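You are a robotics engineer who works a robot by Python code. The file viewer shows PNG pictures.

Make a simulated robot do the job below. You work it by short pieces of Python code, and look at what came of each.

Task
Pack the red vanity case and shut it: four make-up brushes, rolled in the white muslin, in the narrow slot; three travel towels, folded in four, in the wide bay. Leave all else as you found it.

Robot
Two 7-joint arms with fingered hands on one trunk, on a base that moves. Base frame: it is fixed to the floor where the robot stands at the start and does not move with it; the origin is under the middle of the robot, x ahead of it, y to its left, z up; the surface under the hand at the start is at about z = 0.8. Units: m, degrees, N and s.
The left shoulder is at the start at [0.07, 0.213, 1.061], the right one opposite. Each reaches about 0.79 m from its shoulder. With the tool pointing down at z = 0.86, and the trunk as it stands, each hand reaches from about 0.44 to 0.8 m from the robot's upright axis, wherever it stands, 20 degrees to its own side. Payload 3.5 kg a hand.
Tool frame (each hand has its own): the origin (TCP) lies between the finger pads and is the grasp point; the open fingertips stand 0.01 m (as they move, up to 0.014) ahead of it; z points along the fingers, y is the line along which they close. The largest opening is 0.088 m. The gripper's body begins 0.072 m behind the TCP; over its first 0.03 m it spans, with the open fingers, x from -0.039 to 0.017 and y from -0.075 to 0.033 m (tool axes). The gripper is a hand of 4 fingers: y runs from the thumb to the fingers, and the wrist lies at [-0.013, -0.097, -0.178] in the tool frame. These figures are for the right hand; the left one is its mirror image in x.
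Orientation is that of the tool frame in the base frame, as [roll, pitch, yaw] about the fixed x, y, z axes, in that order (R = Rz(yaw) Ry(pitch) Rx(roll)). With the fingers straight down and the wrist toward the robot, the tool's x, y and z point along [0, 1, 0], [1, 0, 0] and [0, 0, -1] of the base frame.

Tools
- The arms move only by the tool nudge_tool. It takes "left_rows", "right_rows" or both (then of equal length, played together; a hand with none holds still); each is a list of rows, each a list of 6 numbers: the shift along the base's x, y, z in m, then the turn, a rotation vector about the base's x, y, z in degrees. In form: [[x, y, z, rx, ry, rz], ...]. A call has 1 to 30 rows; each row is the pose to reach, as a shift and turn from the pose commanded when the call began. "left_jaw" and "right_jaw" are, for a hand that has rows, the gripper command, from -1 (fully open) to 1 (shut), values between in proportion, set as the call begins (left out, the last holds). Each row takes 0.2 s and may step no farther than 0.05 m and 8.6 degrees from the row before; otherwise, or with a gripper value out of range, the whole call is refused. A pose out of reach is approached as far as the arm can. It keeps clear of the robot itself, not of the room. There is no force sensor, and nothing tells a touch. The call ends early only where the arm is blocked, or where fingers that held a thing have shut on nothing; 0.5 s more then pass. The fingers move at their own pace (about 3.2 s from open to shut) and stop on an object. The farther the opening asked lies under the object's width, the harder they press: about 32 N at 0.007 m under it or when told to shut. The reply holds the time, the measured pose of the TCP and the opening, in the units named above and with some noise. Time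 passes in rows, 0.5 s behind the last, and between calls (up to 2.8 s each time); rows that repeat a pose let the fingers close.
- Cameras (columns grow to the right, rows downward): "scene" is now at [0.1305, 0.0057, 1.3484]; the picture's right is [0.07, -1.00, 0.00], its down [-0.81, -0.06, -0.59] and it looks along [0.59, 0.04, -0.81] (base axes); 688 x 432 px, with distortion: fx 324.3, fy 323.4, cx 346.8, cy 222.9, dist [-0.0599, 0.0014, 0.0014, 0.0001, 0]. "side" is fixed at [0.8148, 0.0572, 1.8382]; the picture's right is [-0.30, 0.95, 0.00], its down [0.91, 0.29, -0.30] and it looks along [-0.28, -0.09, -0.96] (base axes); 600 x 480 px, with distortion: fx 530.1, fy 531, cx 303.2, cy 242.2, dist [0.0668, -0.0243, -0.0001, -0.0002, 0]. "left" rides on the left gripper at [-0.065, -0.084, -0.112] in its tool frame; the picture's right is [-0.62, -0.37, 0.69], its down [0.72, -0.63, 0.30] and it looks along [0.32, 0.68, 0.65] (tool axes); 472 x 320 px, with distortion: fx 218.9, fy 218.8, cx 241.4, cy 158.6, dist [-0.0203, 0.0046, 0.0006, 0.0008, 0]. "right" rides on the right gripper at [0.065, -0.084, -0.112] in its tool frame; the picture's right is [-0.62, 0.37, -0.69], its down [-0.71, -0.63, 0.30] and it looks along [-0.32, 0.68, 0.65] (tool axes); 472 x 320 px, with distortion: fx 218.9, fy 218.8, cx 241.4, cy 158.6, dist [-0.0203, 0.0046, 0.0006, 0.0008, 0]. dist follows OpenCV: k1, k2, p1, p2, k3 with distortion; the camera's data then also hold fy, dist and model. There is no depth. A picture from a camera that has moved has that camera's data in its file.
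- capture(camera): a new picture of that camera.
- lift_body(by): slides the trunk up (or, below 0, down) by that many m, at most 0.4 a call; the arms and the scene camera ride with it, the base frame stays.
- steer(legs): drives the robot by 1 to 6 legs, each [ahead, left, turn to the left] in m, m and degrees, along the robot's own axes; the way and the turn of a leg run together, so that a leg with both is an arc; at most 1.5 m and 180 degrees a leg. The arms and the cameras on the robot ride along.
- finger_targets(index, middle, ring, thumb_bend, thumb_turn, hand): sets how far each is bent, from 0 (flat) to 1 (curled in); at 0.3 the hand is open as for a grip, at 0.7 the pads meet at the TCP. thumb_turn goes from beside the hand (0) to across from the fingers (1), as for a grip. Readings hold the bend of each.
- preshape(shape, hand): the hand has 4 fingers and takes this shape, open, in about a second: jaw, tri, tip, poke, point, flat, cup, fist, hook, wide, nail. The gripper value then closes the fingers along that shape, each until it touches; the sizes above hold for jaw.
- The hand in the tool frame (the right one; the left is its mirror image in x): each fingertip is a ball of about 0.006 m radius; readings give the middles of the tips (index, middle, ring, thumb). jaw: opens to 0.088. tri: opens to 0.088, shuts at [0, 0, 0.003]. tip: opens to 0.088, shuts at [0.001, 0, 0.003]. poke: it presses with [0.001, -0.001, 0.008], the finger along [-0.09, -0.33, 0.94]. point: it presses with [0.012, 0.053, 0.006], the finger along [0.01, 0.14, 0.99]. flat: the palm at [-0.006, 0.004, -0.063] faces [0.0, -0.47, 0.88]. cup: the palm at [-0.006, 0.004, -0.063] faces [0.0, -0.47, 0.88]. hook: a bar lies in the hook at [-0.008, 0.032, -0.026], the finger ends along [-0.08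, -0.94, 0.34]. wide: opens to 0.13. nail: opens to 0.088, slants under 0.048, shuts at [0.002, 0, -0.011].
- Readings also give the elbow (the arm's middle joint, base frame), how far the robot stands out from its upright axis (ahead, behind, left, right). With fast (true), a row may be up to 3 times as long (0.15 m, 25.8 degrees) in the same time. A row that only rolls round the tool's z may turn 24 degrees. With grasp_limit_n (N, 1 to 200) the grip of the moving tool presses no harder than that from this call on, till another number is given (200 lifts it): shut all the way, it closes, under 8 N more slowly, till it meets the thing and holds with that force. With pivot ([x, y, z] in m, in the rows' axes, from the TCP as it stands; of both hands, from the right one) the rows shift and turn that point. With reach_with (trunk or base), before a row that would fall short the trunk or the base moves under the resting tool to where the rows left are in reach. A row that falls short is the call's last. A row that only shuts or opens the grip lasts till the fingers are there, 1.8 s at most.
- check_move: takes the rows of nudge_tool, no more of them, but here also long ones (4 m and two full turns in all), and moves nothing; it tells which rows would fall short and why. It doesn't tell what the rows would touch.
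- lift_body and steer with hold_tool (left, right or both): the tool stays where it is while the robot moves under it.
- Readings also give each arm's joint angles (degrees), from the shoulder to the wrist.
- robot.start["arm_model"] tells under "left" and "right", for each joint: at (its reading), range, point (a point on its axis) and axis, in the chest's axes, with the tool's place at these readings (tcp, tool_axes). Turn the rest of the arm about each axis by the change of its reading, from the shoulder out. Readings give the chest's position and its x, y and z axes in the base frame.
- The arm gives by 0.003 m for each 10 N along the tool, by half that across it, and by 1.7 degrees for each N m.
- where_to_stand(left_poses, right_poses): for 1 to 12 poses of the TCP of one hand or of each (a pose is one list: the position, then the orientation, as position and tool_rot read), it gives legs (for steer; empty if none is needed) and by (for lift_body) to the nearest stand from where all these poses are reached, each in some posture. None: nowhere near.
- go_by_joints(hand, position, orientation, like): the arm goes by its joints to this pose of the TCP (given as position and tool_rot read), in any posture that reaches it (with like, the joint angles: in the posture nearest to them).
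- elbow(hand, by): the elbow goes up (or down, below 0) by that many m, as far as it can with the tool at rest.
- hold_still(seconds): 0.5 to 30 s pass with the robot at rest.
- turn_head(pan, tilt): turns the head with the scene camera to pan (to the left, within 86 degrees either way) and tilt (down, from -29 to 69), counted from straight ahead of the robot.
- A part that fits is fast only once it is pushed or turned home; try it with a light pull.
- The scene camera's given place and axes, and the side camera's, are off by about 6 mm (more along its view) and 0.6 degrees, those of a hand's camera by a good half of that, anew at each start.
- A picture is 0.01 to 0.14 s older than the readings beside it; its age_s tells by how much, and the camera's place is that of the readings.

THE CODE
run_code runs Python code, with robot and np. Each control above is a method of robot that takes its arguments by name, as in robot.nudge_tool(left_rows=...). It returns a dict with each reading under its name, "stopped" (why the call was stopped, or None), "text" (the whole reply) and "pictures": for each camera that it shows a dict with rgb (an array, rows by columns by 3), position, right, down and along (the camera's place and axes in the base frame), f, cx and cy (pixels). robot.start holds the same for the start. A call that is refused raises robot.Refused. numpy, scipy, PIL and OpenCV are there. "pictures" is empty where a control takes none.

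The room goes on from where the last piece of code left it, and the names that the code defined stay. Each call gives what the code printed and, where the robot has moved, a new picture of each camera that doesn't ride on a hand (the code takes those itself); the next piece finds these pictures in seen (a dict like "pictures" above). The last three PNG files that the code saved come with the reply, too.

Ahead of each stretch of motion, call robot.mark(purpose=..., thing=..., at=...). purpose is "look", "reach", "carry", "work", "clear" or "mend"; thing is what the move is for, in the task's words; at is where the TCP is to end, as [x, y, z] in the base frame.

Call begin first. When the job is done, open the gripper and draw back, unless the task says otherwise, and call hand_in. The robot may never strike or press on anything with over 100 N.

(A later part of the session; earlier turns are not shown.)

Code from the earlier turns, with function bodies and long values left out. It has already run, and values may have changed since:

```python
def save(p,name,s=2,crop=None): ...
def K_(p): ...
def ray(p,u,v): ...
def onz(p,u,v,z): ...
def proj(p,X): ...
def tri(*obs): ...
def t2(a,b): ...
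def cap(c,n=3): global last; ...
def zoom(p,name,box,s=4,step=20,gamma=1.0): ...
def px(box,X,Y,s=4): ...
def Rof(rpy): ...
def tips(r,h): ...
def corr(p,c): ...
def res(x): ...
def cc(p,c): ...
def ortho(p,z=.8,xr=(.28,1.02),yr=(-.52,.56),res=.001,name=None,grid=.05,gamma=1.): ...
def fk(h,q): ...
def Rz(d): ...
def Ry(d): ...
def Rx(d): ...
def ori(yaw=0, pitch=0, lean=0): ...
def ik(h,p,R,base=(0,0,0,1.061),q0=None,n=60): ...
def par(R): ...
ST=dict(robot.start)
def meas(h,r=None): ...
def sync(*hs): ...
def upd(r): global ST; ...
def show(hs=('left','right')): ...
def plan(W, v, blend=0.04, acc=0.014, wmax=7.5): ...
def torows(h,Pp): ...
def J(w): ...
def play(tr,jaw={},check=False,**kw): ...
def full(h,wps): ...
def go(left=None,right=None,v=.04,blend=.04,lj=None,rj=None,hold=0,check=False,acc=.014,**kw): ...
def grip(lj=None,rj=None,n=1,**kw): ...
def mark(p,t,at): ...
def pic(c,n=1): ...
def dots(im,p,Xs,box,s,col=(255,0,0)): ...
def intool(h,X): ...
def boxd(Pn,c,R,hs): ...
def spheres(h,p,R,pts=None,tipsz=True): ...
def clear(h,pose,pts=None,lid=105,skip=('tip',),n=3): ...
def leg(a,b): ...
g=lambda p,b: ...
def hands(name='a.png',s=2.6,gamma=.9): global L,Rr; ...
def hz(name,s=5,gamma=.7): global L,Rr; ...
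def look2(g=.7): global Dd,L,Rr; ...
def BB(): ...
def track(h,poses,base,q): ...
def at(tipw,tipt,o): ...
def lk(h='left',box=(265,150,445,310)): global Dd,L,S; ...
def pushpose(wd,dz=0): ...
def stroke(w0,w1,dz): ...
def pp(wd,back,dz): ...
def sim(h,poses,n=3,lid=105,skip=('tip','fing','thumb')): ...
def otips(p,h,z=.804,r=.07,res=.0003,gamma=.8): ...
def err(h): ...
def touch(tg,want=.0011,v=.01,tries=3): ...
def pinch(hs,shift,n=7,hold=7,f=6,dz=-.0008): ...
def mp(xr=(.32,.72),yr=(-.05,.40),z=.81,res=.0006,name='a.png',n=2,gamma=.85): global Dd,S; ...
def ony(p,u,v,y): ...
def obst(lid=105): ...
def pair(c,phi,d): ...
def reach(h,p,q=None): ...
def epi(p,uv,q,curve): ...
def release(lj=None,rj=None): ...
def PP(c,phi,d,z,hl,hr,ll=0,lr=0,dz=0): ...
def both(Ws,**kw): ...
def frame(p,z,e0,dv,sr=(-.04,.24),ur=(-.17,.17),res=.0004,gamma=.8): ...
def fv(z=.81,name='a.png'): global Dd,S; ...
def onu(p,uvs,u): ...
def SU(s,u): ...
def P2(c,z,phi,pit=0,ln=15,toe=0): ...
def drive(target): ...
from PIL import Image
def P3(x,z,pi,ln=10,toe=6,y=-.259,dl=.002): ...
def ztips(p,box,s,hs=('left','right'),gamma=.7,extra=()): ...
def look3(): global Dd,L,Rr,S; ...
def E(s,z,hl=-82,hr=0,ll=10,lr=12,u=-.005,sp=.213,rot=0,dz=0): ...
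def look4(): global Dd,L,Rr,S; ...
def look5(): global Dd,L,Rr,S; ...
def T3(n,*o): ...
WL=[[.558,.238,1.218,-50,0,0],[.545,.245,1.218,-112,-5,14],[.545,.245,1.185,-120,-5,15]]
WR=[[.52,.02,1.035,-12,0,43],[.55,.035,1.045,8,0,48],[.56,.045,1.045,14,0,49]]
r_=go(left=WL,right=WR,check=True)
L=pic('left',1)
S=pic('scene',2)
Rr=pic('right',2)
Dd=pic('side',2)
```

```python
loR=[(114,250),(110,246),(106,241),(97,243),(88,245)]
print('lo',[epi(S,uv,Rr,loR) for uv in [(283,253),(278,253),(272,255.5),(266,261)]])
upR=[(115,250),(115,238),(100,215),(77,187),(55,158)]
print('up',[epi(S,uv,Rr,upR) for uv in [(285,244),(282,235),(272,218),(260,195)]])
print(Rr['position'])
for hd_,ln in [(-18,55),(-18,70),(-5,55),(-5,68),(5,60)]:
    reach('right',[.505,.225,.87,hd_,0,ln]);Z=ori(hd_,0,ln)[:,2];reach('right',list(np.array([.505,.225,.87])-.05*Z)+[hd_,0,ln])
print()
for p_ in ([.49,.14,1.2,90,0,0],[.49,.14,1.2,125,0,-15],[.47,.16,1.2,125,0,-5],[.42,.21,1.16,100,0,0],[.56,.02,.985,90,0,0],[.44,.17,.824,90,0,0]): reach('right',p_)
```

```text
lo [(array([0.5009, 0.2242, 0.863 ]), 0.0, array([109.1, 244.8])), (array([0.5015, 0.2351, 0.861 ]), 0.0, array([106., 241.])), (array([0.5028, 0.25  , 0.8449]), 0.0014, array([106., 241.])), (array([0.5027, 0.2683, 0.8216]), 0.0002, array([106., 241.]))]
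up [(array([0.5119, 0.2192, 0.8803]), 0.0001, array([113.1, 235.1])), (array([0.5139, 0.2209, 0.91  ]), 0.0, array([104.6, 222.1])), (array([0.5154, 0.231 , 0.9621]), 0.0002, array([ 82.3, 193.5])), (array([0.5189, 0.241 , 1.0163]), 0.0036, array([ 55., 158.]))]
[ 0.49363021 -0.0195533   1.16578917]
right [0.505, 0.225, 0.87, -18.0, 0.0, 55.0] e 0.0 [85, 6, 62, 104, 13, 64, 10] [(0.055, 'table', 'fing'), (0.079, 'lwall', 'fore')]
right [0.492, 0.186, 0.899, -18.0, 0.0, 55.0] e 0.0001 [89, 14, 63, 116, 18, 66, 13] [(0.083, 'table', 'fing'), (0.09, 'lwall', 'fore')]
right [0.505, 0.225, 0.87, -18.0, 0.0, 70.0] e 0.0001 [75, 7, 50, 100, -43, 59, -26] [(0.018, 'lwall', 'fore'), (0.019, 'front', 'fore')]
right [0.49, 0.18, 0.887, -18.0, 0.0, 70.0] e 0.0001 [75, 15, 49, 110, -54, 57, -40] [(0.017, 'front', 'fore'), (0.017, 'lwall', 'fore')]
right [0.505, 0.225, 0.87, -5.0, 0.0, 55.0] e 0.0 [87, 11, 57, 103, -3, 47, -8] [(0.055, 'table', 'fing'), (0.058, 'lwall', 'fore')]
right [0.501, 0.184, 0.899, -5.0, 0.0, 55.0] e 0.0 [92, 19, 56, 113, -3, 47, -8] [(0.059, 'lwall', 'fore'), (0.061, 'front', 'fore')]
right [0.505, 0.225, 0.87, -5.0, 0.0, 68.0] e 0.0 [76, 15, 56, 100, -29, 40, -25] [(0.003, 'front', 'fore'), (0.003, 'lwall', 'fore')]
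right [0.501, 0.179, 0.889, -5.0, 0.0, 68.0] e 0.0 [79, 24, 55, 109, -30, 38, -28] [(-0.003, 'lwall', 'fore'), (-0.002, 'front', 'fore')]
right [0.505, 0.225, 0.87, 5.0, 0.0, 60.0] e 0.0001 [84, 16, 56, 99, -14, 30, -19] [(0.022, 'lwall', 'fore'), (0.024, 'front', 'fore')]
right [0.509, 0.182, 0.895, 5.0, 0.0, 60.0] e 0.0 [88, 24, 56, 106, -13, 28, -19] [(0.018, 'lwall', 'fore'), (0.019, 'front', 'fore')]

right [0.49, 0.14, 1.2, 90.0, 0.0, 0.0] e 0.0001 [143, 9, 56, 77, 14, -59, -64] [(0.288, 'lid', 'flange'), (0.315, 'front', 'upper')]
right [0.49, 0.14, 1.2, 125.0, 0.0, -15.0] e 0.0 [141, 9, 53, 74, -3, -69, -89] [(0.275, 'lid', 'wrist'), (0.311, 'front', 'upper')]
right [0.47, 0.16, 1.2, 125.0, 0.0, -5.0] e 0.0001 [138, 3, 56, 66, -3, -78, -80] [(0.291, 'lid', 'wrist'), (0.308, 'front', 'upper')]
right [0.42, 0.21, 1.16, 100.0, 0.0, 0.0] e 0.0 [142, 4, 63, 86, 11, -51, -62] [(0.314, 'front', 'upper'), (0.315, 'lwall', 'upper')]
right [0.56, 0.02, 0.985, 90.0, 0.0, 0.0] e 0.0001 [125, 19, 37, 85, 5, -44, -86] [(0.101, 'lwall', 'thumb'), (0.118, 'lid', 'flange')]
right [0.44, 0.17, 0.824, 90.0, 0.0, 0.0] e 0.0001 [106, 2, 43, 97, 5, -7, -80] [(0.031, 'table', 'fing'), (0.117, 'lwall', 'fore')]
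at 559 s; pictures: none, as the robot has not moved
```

```python
o=[-25,0,58];Z=ori(*o)[:,2];Y=ori(*o)[:,1]
G=np.array([.5055,.229,.874])
W=[[.505,.09,.985,-8,0,50],list(G-.10*Z+[-.005,0,-.004])+o,list(G-.048*Z+[0,0,-.008])+o]
sim('right',W+[list(G)+o]);r_=go(right=W+[list(G)+o],check=True)
mark('reach','pink travel towel',list(G))
if 'every row' in r_['text']: go(right=W,v=[.04,.035,.02],blend=.03,acc=.01);show(['right'])
S=pic('scene',1);Rr=pic('right',1);Dd=pic('side',1)
Image.fromarray(np.concatenate([ztips(S,(240,200,340,285),9.5,('right',))[:800],ztips(Rr,(140,130,290,280),5.4,('right',))[:800]],1)).save('a.png')
```

```text
right [0.505, 0.09, 0.985, -8.0, 0.0, 50.0] e 0.0001 [114, 35, 56, 128, 19, 39, 9] elb [ 0.34 -0.29  1.24] (0.101, 'lwall', 'flange')
right [0.465, 0.152, 0.923, -25.0, 0.0, 58.0] e 0.0002 [74, 16, 87, 125, 69, 81, 44] elb [ 0.38 -0.19  1.07] (0.072, 'front', 'upper')
right [0.488, 0.192, 0.891, -25.0, 0.0, 58.0] e 0.0002 [91, 2, 63, 112, 48, 73, 51] elb [ 0.4  -0.12  1.14] (0.088, 'table', 'palm')
right [0.505, 0.229, 0.874, -25.0, 0.0, 58.0] e 0.0 [92, -6, 58, 101, 40, 68, 50] elb [ 0.39 -0.08  1.14] (0.071, 'table', 'palm')
11 rows; every row is in reach
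right fingertips at the last pose, as now bent (base frame): [[0.524, 0.224, 0.871], [0.487, 0.197, 0.888], [0.478, 0.184, 0.88], [0.488, 0.239, 0.872]]
right at [0.488  0.1918 0.8906] [-25.    0.   57.7] err [-0.3 -0.3 -0.8] w 0.0255 q [89.7, 2.5, 64.6, 112.8, 49.8, 74.1, 51.0]
t 563.0 base [0.0318, 0.0764, 0.2] chest [0.0375, 0.0774, 1.1501] stopped None
at 563 s; pictures: scene, side, a.png
```

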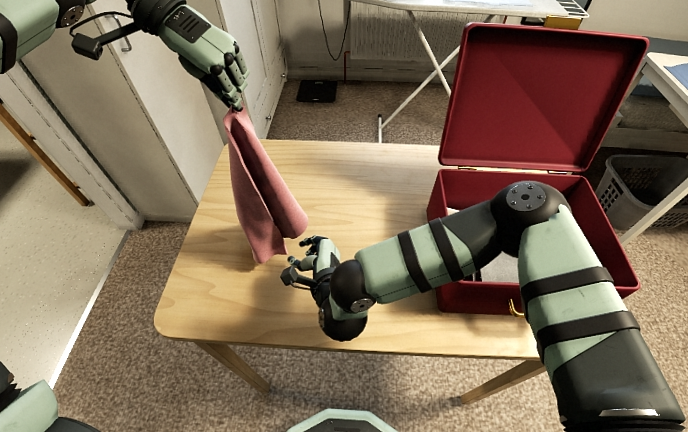

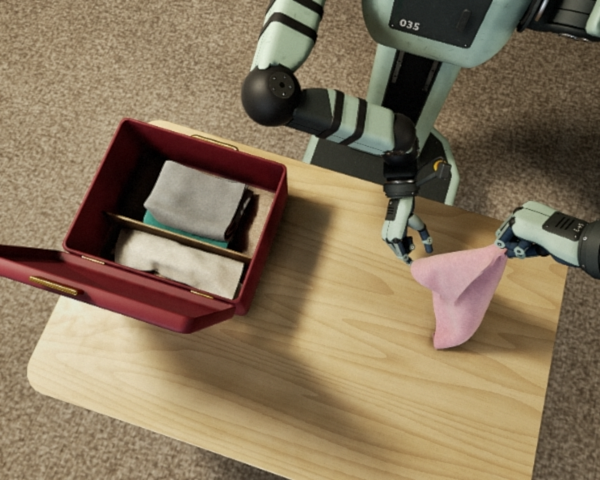

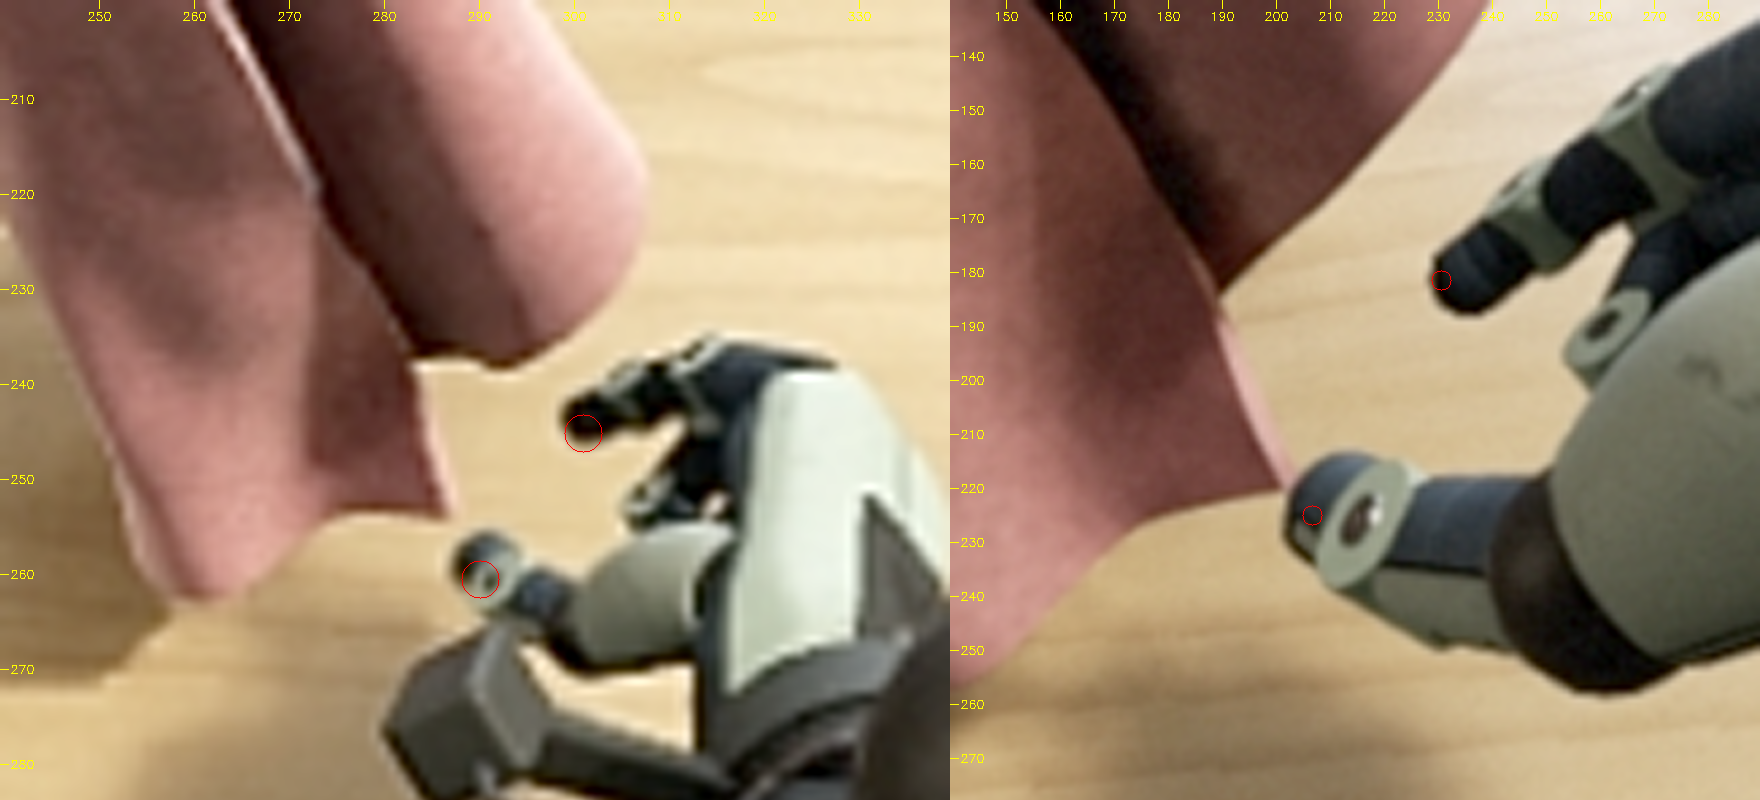

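```python
print(tri((S,287,254),(Rr,203,221)))
print('tips',tri((S,301.3,243.5),(Rr,235,181)),tri((S,290.3,258.5),(Rr,210,222)),tips(ST,'right')[[0,3]])
print('up',[epi(S,uv,Rr,[(203,221),(196,205),(190,187),(178,165),(160,137)]) for uv in [(285,247),(283,238),(277,227)]])
print('lo',[epi(S,uv,Rr,[(203,221),(190,222),(175,227),(160,243)]) for uv in [(282,253.5),(276,253.5),(270,257)]])
```

```text
(array([0.522 , 0.226 , 0.8244]), [0.0003, 0.0003])
tips (array([0.5146, 0.1857, 0.881 ]), [0.0018, 0.0018]) (array([0.4842, 0.2054, 0.8728]), [0.0007, 0.0007]) [[0.50686263 0.18634672 0.88809339]
 [0.47040098 0.20209268 0.88928646]]
up [(array([0.58  , 0.2509, 0.7576]), 0.0, array([201. , 216.5])), (array([0.571 , 0.2456, 0.8118]), 0.0, array([192.8, 195.3])), (array([0.5219, 0.23  , 0.9262]), 0.0004, array([160.5, 137.7]))]
lo [(array([0.5205, 0.2365, 0.8278]), 0.0, array([191.3, 221.9])), (array([0.5257, 0.2524, 0.8177]), 0.0001, array([180. , 225.3])), (array([0.516 , 0.264 , 0.8177]), 0.0, array([167.3, 235.2]))]
at 563 s; pictures: none, as the robot has not moved
```

```python
print(onz(Rr,203,221,.8596),onz(S,287,254,.8596),onz(Rr,200,221,.8596))
G=np.array([.5025,.2285,.875])
go(right=[list(G)+o],v=.013)
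show(['right'])
S=pic('scene',1);Rr=pic('right',1);Dd=pic('side',1)
Image.fromarray(np.concatenate([zoom(S,None,(240,200,340,285),9.5,step=10,gamma=.7)[:800],zoom(Rr,None,(140,130,290,280),5.4,step=10,gamma=.7)[:800]],1)).save('a.png')
```

```text
[0.49589753 0.21433524 0.8596    ] [0.50152613 0.21759599 0.8596    ] [0.49630512 0.21684127 0.8596    ]
right at [0.5023 0.2283 0.8746] [-25.    0.   57.7] err [-0.2 -0.2 -0.4] w 0.0255 q [90.5, -5.2, 60.6, 102.8, 42.9, 69.6, 49.1]
t 564.6 base [0.0318, 0.0764, 0.2] chest [0.0376, 0.0778, 1.1501] stopped None
at 566 s; pictures: scene, side, a.png
```

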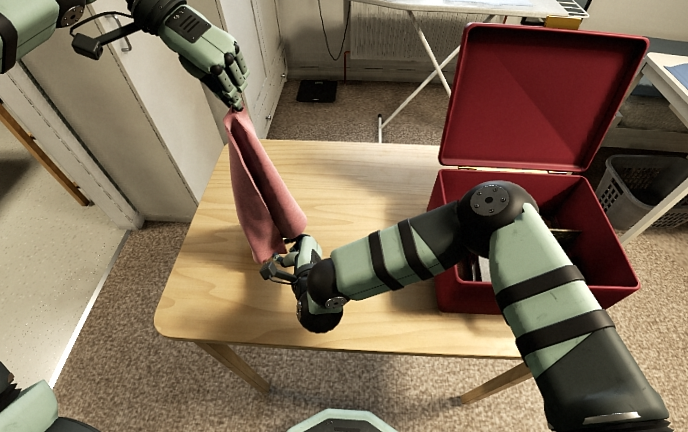

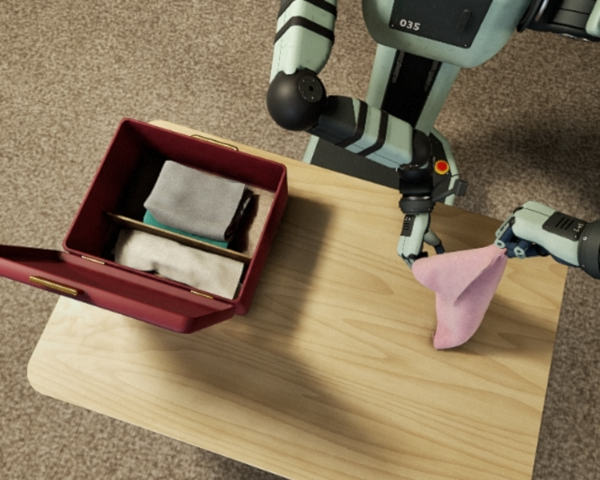

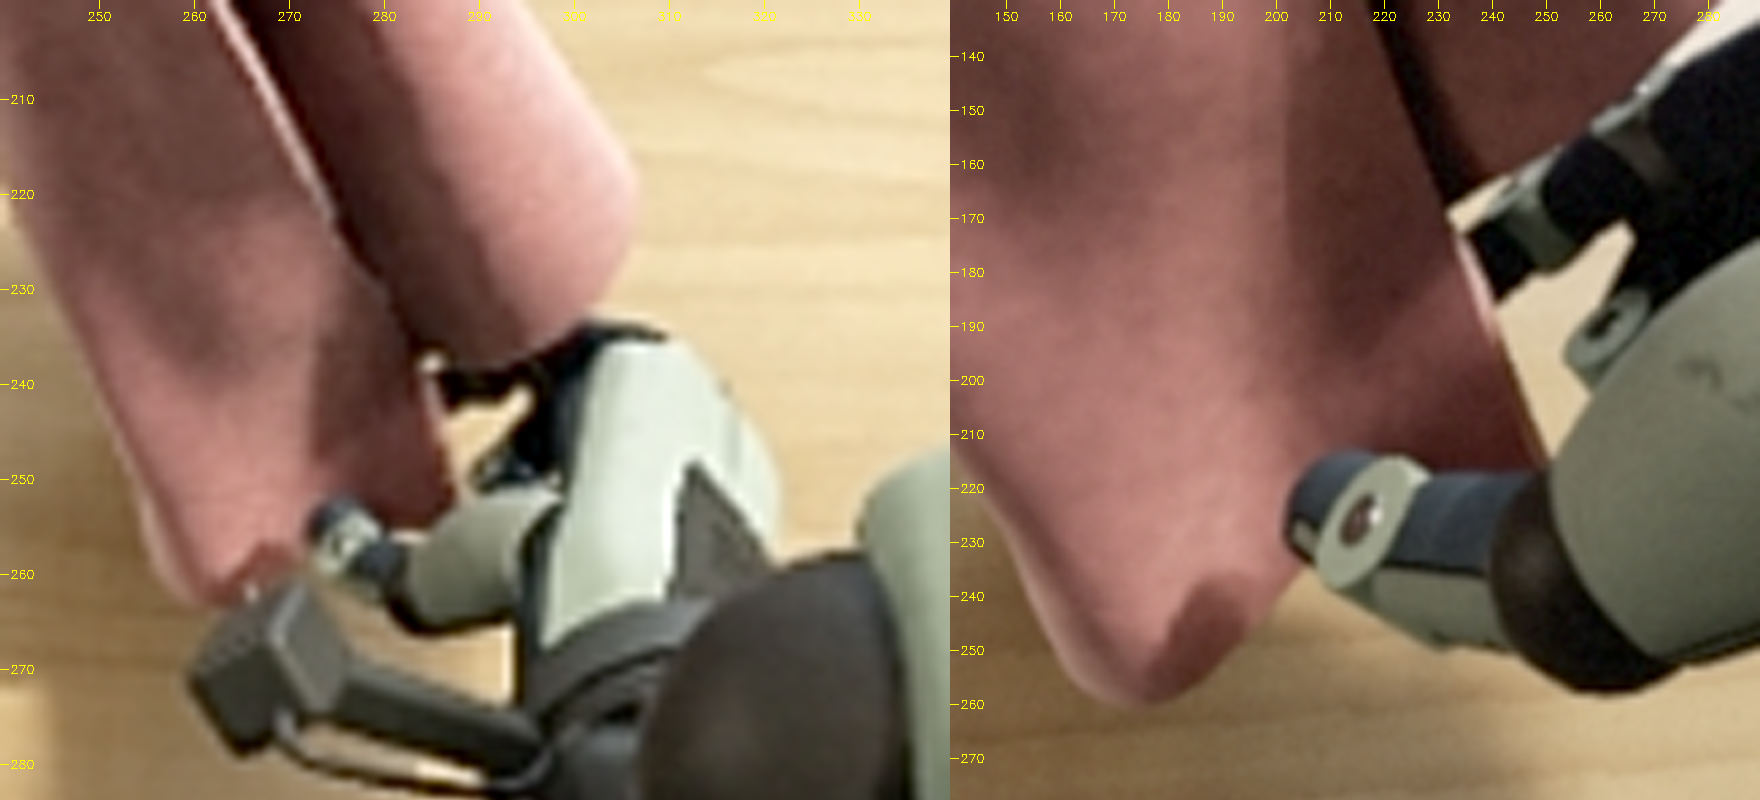

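```python
mark('work','pink travel towel',list(G))
grip(rj=1,n=1,grasp_limit_n=7)
show(['right']);print(ST['right_fingertips'])
S=pic('scene',1);Rr=pic('right',1)
Image.fromarray(np.concatenate([zoom(S,None,(240,200,340,285),9.5,step=10,gamma=.7)[:800],zoom(Rr,None,(140,130,290,280),5.4,step=10,gamma=.7)[:800]],1)).save('a.png')
```

```text
right at [0.5018 0.2281 0.8745] [-25.    0.   57.7] err [-0.7 -0.4 -0.5] w 0.0 q [90.4, -5.2, 60.6, 102.9, 43.0, 69.7, 49.2]
t 568.0 base [0.0318, 0.0764, 0.2] chest [0.0376, 0.0776, 1.1501] stopped None
[[0.0057, 0.0004, 0.0025], [-0.0071, -0.0037, -0.044], [-0.0209, -0.0064, -0.0496], [0.0003, -0.0086, 0.0042]]
at 569 s; pictures: scene, side, a.png
```

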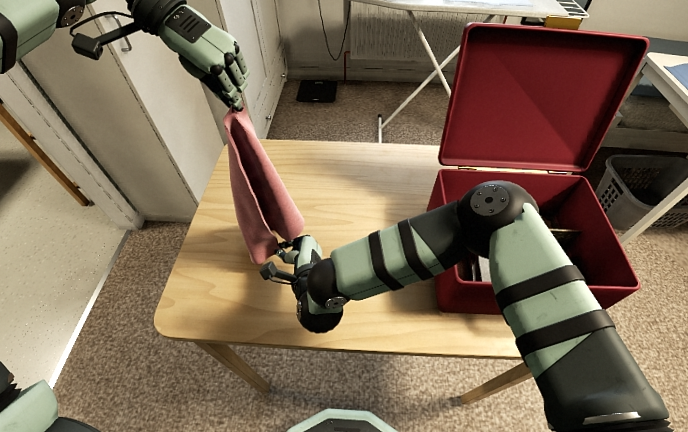

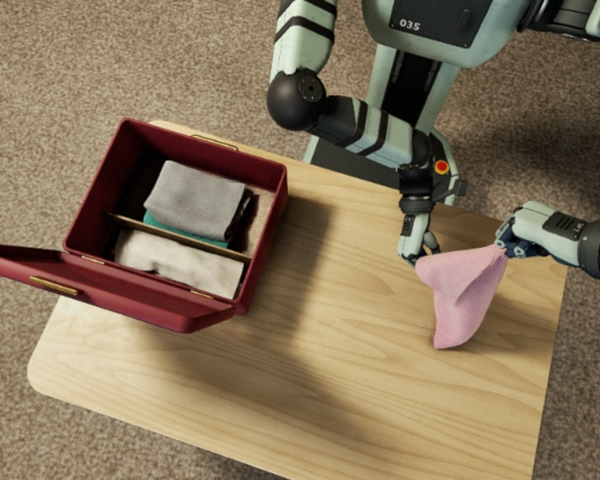

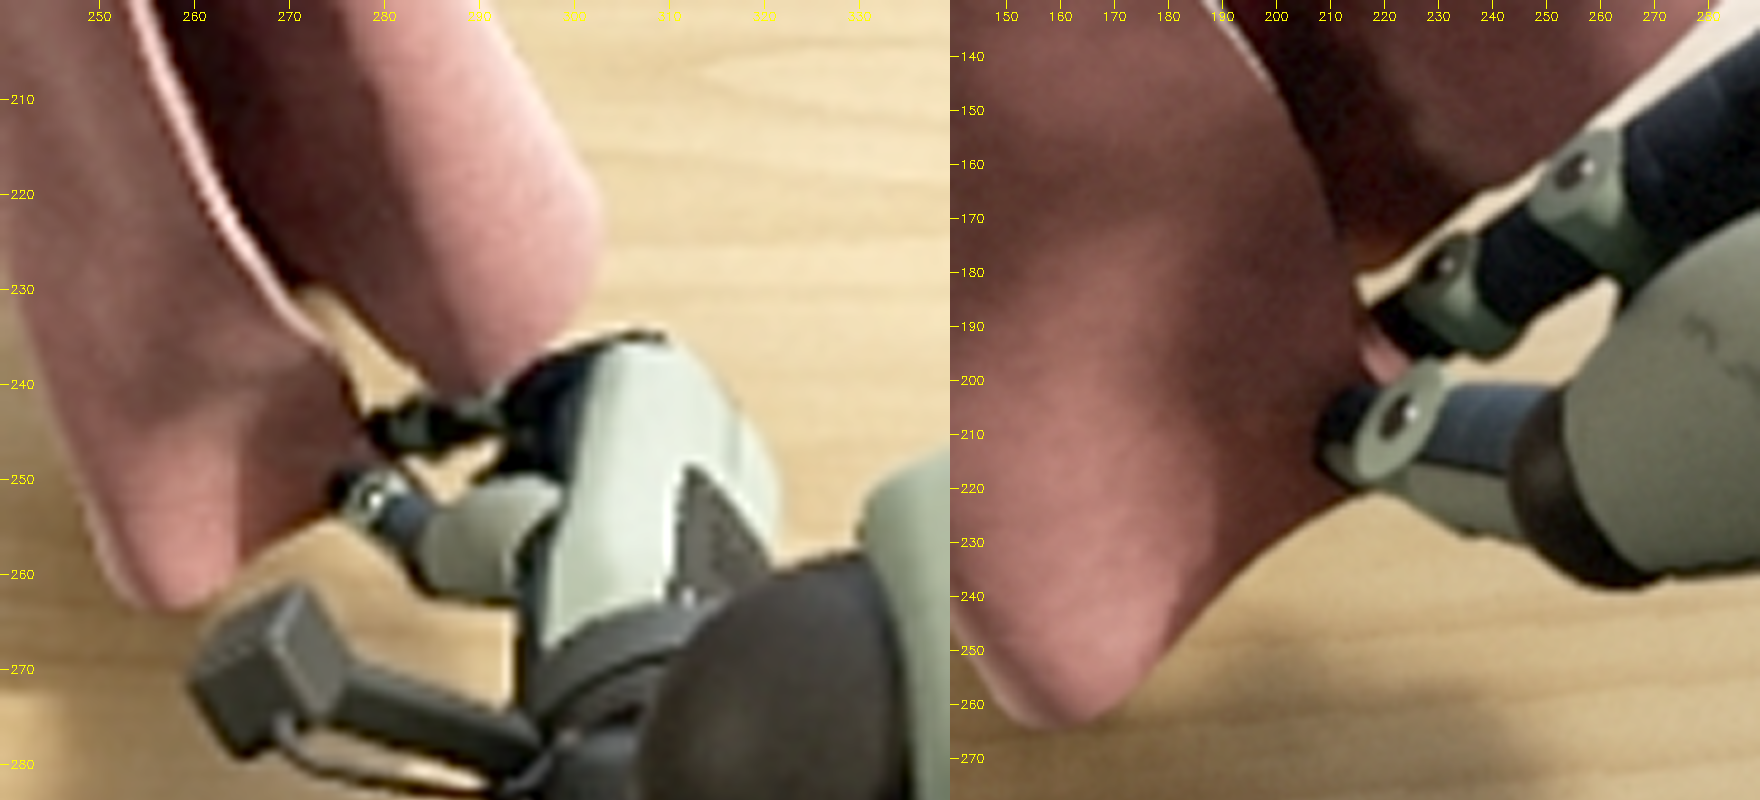

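```python
Ws=[([.555,.30,1.17,-100,-3,10],[.485,.16,.925,-20,0,48]),([.585,.36,1.125,-70,0,3],[.54,.085,1.02,-10,0,28]),([.605,.375,1.105,-50,0,0],[.62,.072,1.105,-5,0,18])]
print([round(float(np.linalg.norm(np.array(a[:3])-b[:3])),3) for a,b in Ws])
sim('right',[w[1] for w in Ws]);r_=both(Ws,check=True)
if 'every row' in r_['text']:
    both(Ws,v=.038,blend=.05,acc=.009);show();print(ST['left_fingertips'],ST['right_fingertips'])
```

```text
[0.291, 0.298, 0.303]
right [0.485, 0.16, 0.925, -20.0, 0.0, 48.0] e 0.0001 [98, 9, 71, 120, 62, 59, 52] elb [ 0.4  -0.15  1.18] (0.084, 'table', 'palm')
right [0.54, 0.085, 1.02, -10.0, 0.0, 28.0] e 0.0001 [116, 24, 77, 114, 61, 21, 19] elb [ 0.36 -0.23  1.27] (0.14, 'lwall', 'flange')
right [0.62, 0.072, 1.105, -5.0, 0.0, 18.0] e 0.0 [123, 15, 76, 82, 64, -1, -8] elb [ 0.35 -0.19  1.31] (0.149, 'lid', 'palm')
13 rows; every row is in reach
left fingertips at the last pose, as now bent (base frame): [[0.606, 0.369, 1.101], [0.609, 0.38, 1.154], [0.619, 0.39, 1.16], [0.597, 0.379, 1.102]]
right fingertips at the last pose, as now bent (base frame): [[0.622, 0.078, 1.104], [0.616, 0.05, 1.149], [0.613, 0.035, 1.15], [0.611, 0.075, 1.101]]
left at [0.6049 0.3748 1.1054] [-50.   -0.1   0.1] err [-0.1 -0.2  0.4] w 0.0 q [148.2, 33.9, 10.9, 78.4, 2.4, -52.0, -66.7]
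right at [0.6192 0.0725 1.1043] [-5.  -0.1 18. ] err [-0.8  0.5 -0.7] w 0.0 q [123.3, 15.9, 77.6, 83.8, 64.9, 0.3, -7.4]
t 573.2 base [0.0318, 0.0764, 0.2] chest [0.0377, 0.0775, 1.1501] stopped None
[[-0.0047, 0.0054, 0.0041], [0.0076, -0.0022, -0.0487], [0.0209, -0.003, -0.0545], [0.0006, -0.0087, 0.0042]] [[0.0061, -0.0016, 0.0025], [-0.0068, -0.0021, -0.0493], [-0.0208, -0.0033, -0.055], [-0.0041, -0.0064, 0.0034]]
at 573 s; pictures: scene, side
```

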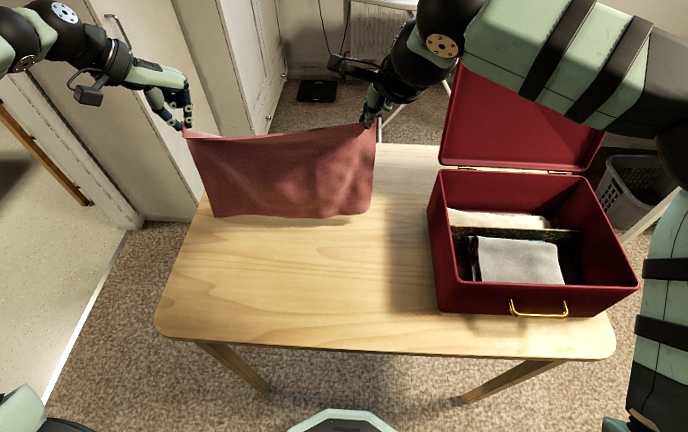

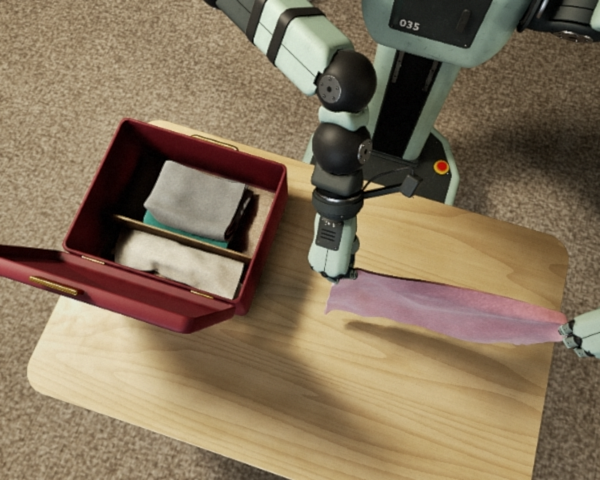

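```python
hands('b.png')
S=pic('scene',1);Dd=pic('side',1)
Image.fromarray(np.concatenate([zoom(S,None,(160,90,400,240),6.5,gamma=.7)[:,:1560],zoom(Dd,None,(310,250,600,360),5.4,gamma=.9)[:,:1560]],0)).save('a.png')
r_=robot.check_move(right_rows=[[0,0,0,0,0,0]]);print(r_['text'])
```

```text
every row is in reach
right fingertips at the last pose, as now bent (base frame): [[0.62, 0.078, 1.104], [0.616, 0.05, 1.149], [0.614, 0.035, 1.15], [0.614, 0.069, 1.1]]
at 575 s; pictures: scene, side, b.png, a.png
```

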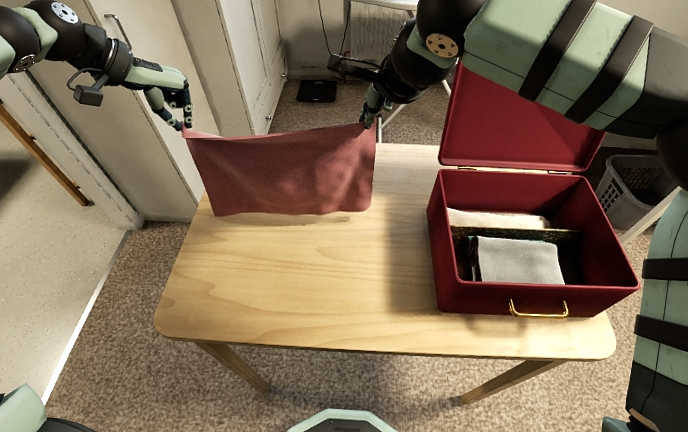

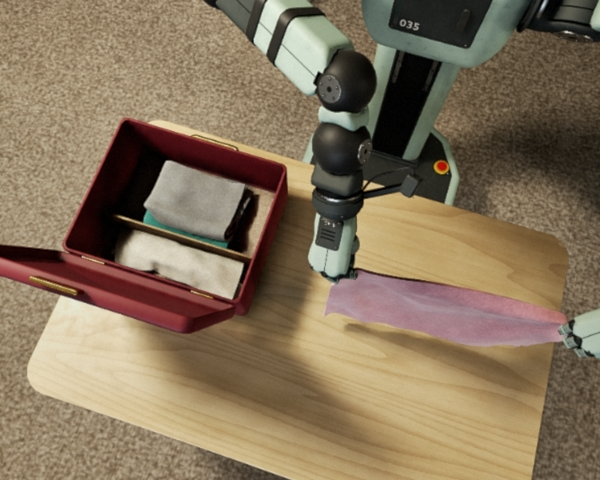

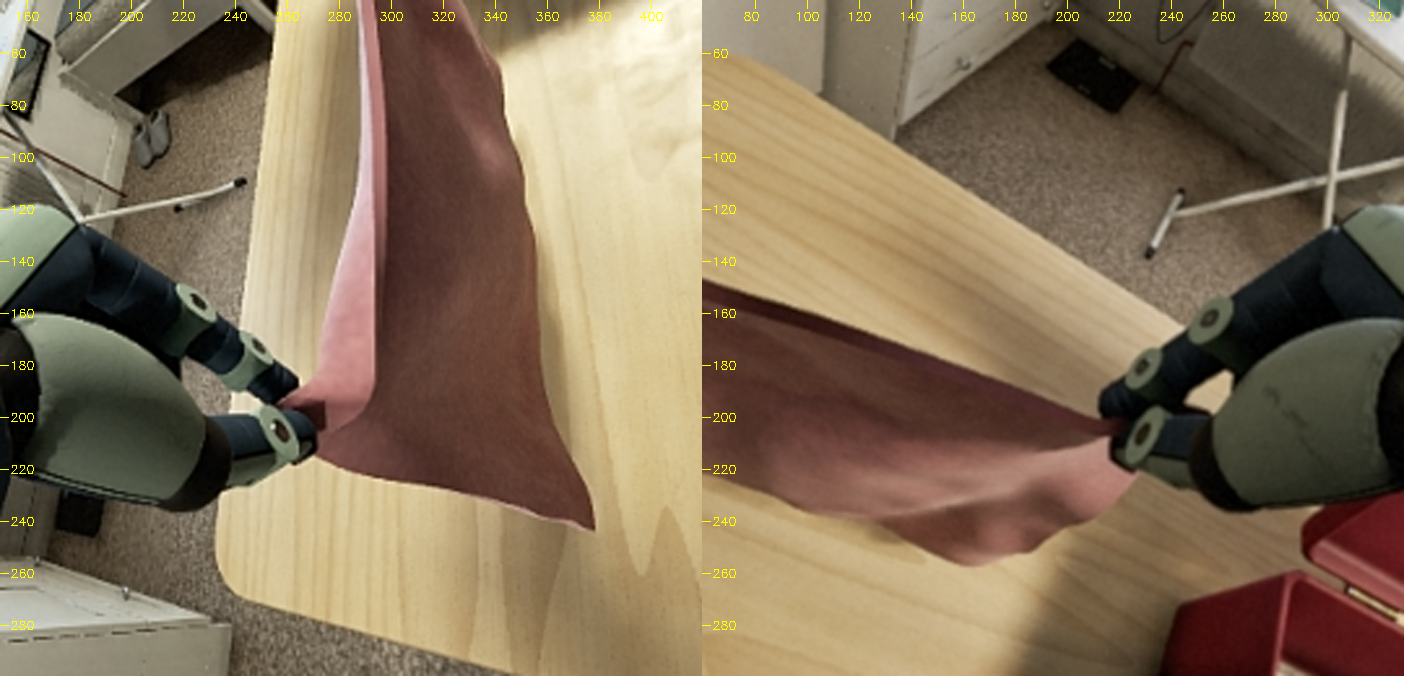

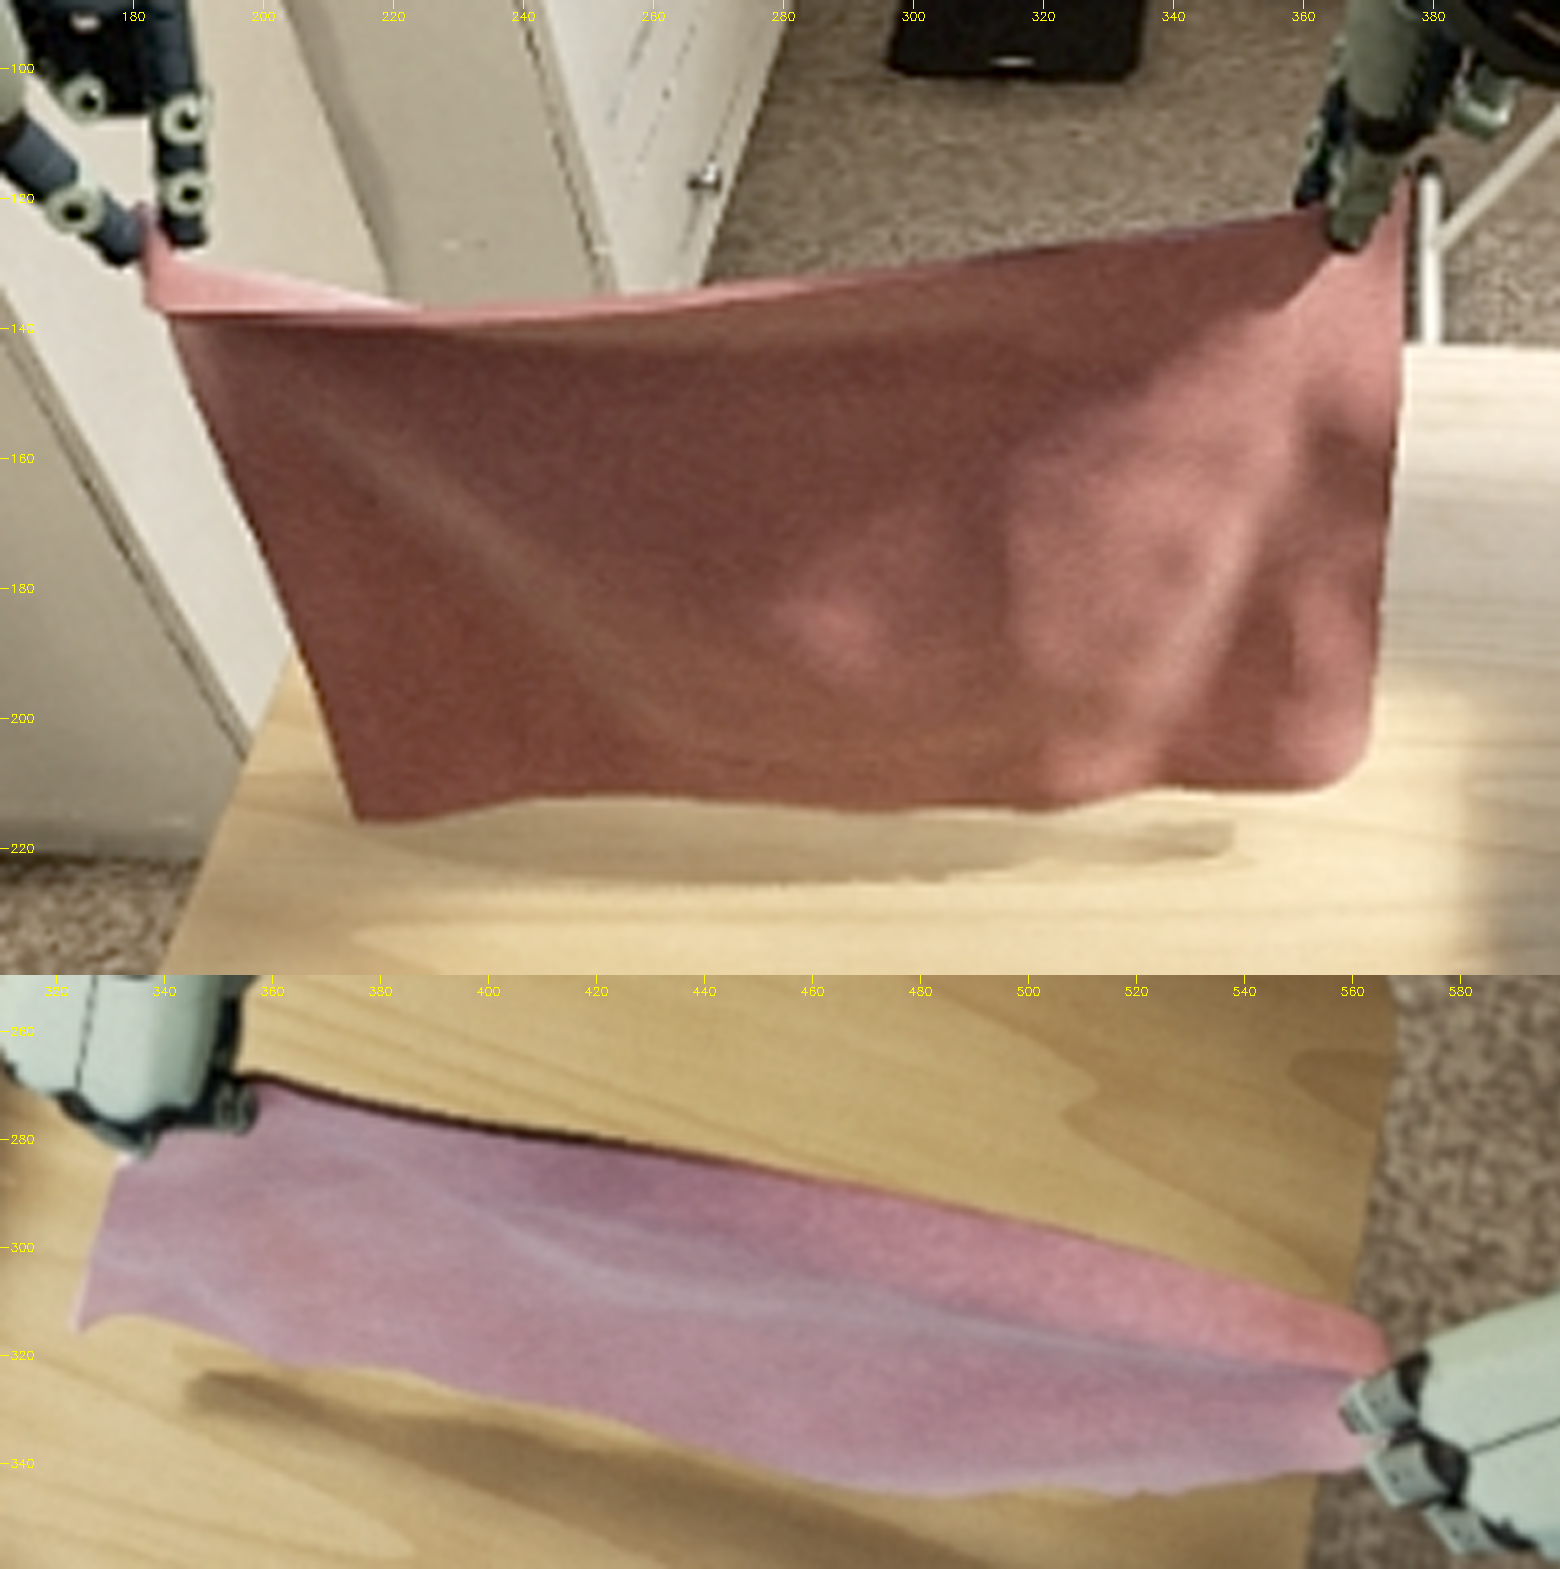

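```python
def LP(x,z,dx=-.008,hl=-48,ll=0,lr=16): return [x+dx,.36,z-.004,hl,0,ll],[x,.058,z,-5,0,lr]
Ws=[LP(.648,1.08),LP(.615,1.035),LP(.51,.932),LP(.428,.852,ll=-3),LP(.408,.826,ll=-5)]
sim('right',[w[1] for w in Ws]);sim('left',[w[0] for w in Ws]);r_=both(Ws,check=True)
mark('work','pink travel towel',Ws[-1][1][:3])
if 'every row' in r_['text']:
    both(Ws,v=.028,blend=.025,acc=.008);show();print(ST['left_fingertips'],ST['right_fingertips'])
    mp((.33,.72),(-.02,.46),.805,.00055);hands('b.png')
```

```text
right [0.648, 0.058, 1.08, -5.0, 0.0, 16.0] e 0.0001 [120, 14, 74, 76, 62, 0, -14] elb [ 0.36 -0.18  1.29] (0.119, 'lid', 'palm')
right [0.615, 0.058, 1.035, -5.0, 0.0, 16.0] e 0.0 [117, 18, 74, 90, 61, 8, -7] elb [ 0.36 -0.2   1.27] (0.122, 'lid', 'palm')
right [0.51, 0.058, 0.932, -5.0, 0.0, 16.0] e 0.0 [110, 21, 70, 118, 63, 29, 15] elb [ 0.37 -0.22  1.24] (0.103, 'lwall', 'palm')
right [0.428, 0.058, 0.852, -5.0, 0.0, 16.0] e 0.0001 [101, 12, 62, 129, 71, 46, 37] elb [ 0.39 -0.17  1.19] (0.077, 'lwall', 'flange')
right [0.408, 0.058, 0.826, -5.0, 0.0, 16.0] e 0.0002 [97, 7, 59, 129, 74, 52, 44] elb [ 0.4  -0.15  1.17] (0.059, 'table', 'palm')
left [0.64, 0.36, 1.076, -48.0, 0.0, 0.0] e 0.0002 [137, 31, 16, 69, 1, -50, -64] elb [0.3  0.43 1.32] (0.314, 'table', 'thumb2')
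left [0.607, 0.36, 1.031, -48.0, 0.0, 0.0] e 0.0 [140, 35, 12, 83, 1, -40, -67] elb [0.28 0.45 1.32] (0.269, 'table', 'thumb2')
left [0.502, 0.36, 0.928, -48.0, 0.0, 0.0] e 0.0 [146, 44, 0, 111, -1, -18, -79] elb [0.24 0.5  1.31] (0.166, 'table', 'thumb2')
left [0.42, 0.36, 0.848, -48.0, 0.0, -3.0] e 0.0 [142, 53, -9, 122, -5, -7, -91] elb [0.23 0.53 1.27] (0.085, 'table', 'palm')
left [0.4, 0.36, 0.822, -48.0, 0.0, -5.0] e 0.0001 [137, 56, -10, 122, -7, -6, -95] elb [0.23 0.54 1.25] (0.059, 'table', 'palm')
12 rows; every row is in reach
left fingertips at the last pose, as now bent (base frame): [[0.4, 0.353, 0.819], [0.407, 0.368, 0.87], [0.417, 0.379, 0.875], [0.394, 0.366, 0.819]]
right fingertips at the last pose, as now bent (base frame): [[0.408, 0.064, 0.825], [0.404, 0.038, 0.871], [0.402, 0.023, 0.873], [0.402, 0.055, 0.822]]
left at [0.3998 0.3594 0.8225] [-47.9  -0.   -4.9] err [-0.2 -0.6  0.5] w 0.0 q [139.4, 56.1, -11.5, 123.0, -7.0, -5.3, -94.9]
right at [0.4079 0.0577 0.8261] [-5.2 -0.1 15.9] err [-0.1 -0.3  0.1] w 0.0 q [102.3, 2.3, 53.3, 130.7, 69.4, 50.4, 49.5]
t 579.0 base [0.0318, 0.0764, 0.2] chest [0.0368, 0.0776, 1.1496] stopped None
[[-0.0047, 0.0054, 0.0041], [0.0076, -0.0022, -0.0487], [0.0209, -0.003, -0.0545], [0.0006, -0.0087, 0.0042]] [[0.0061, -0.0016, 0.0025], [-0.0068, -0.0021, -0.0493], [-0.0208, -0.0033, -0.055], [-0.0034, -0.0049, 0.0017]]
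at 579 s; pictures: scene, side, a.png, b.png
```

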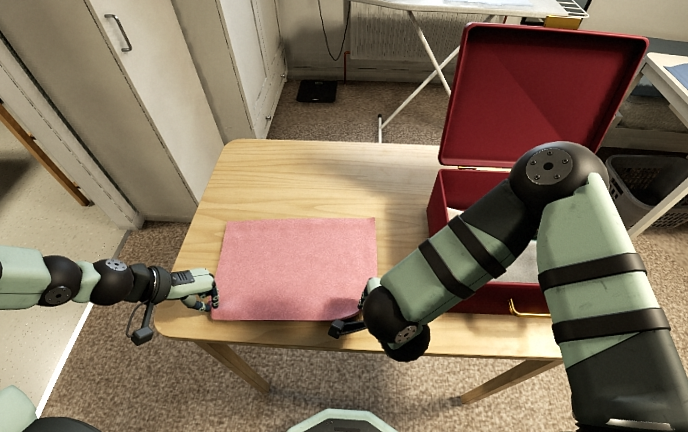

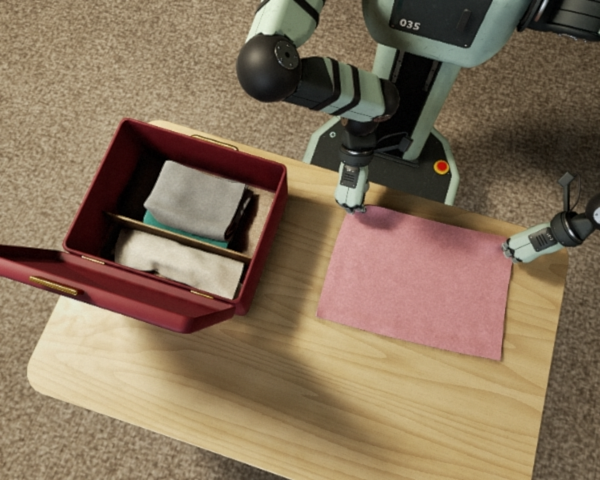

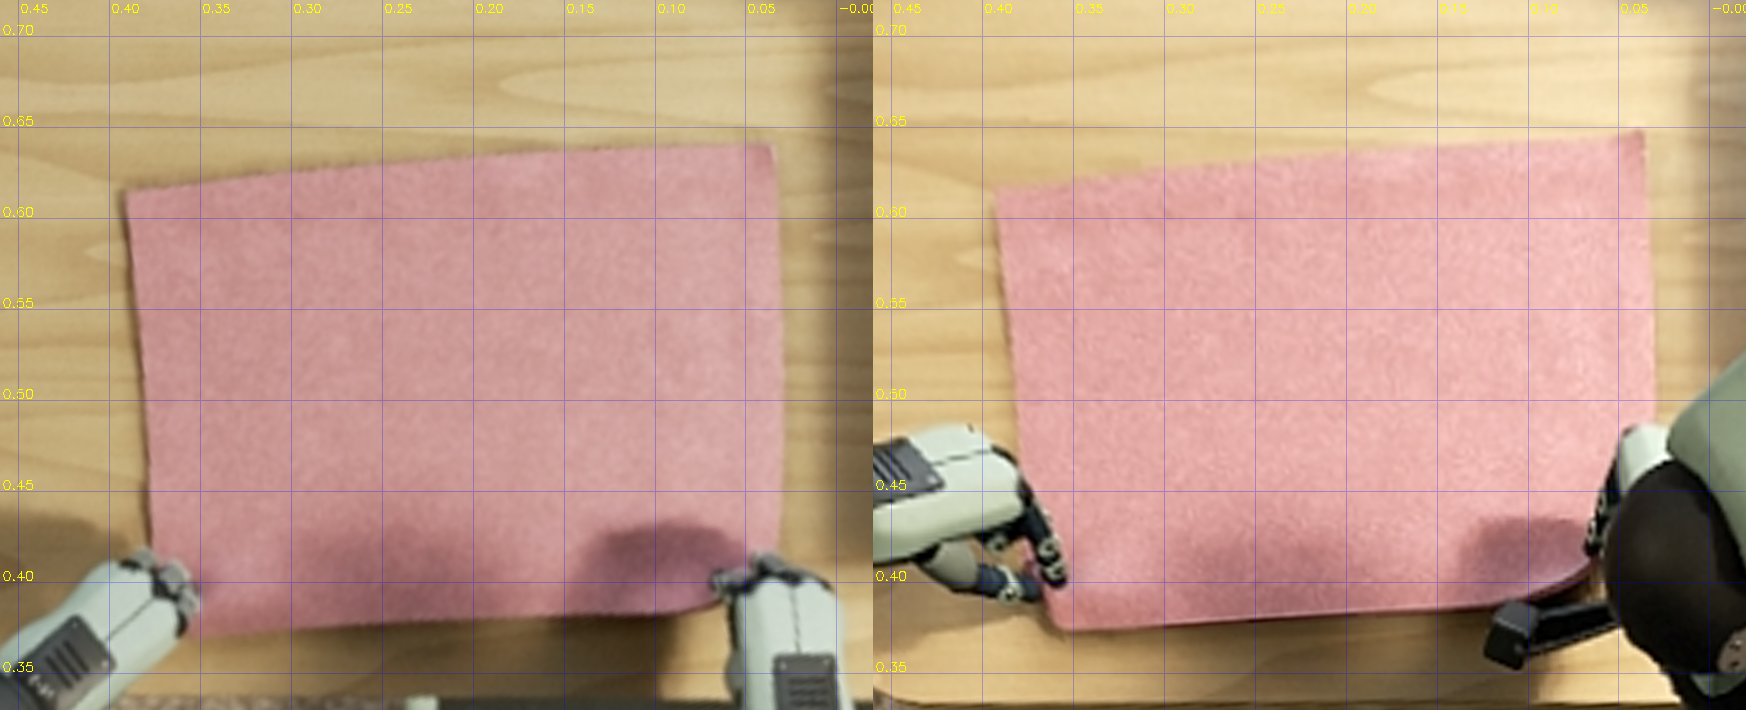

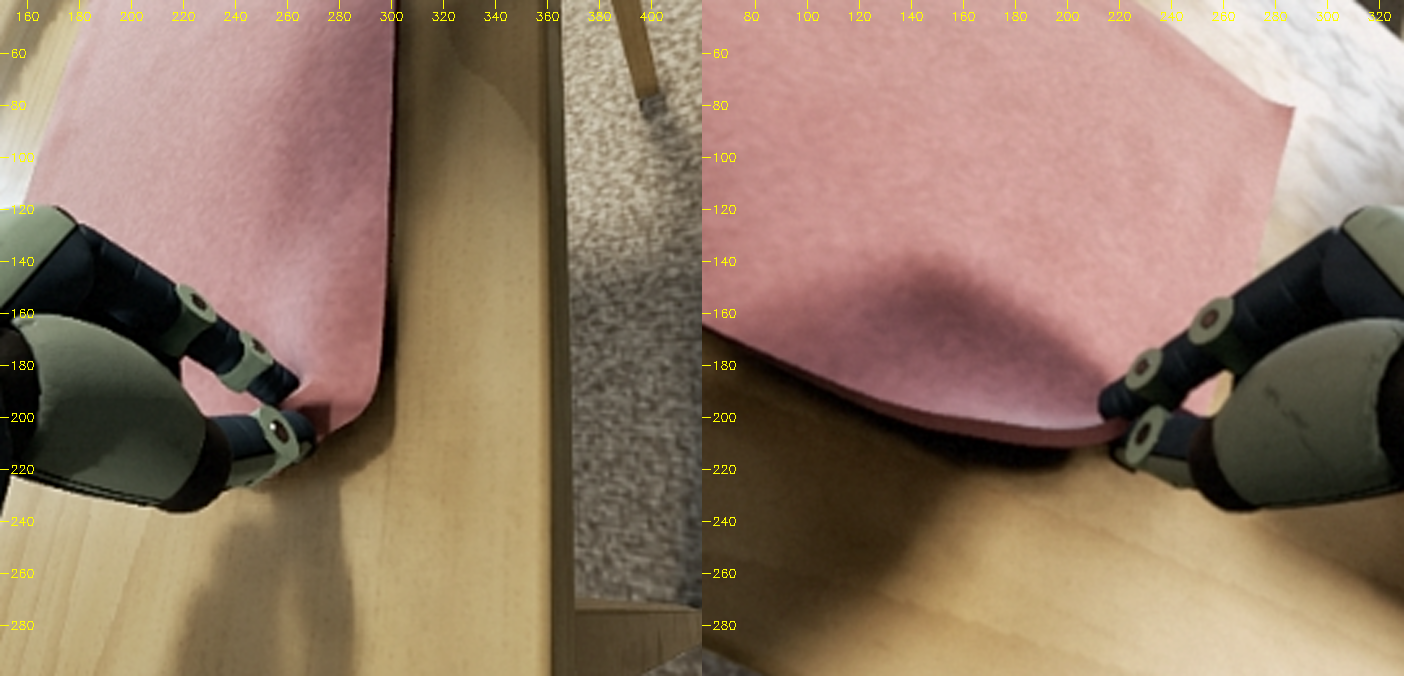

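```python
mark('clear','pink travel towel',[.46,.30,.92])
go(left=[[.405,.355,.865,-48,0,-5]],v=.025)
release(lj=J(.04))
go(left=[[.42,.34,.91,-50,0,-3],[.50,.26,.92,-55,0,5]],v=.035)
show()
mp((.33,.72),(-.02,.46),.805,.00055)
```

```text
left at [0.4998 0.2589 0.9202] [-55.1   0.2   4.8] err [-0.2 -1.1  0.2] w 0.0395 q [141.0, 32.2, 9.5, 120.4, -2.9, -3.2, -74.4]
right at [0.408  0.0572 0.8254] [-5.2 -0.1 15.9] err [ 0.  -0.8 -0.6] w 0.0 q [102.3, 2.3, 53.2, 130.7, 69.3, 50.4, 49.4]
t 583.1 base [0.0318, 0.0764, 0.2] chest [0.037, 0.0771, 1.1496] stopped None
at 583 s; pictures: scene, side, a.png
```

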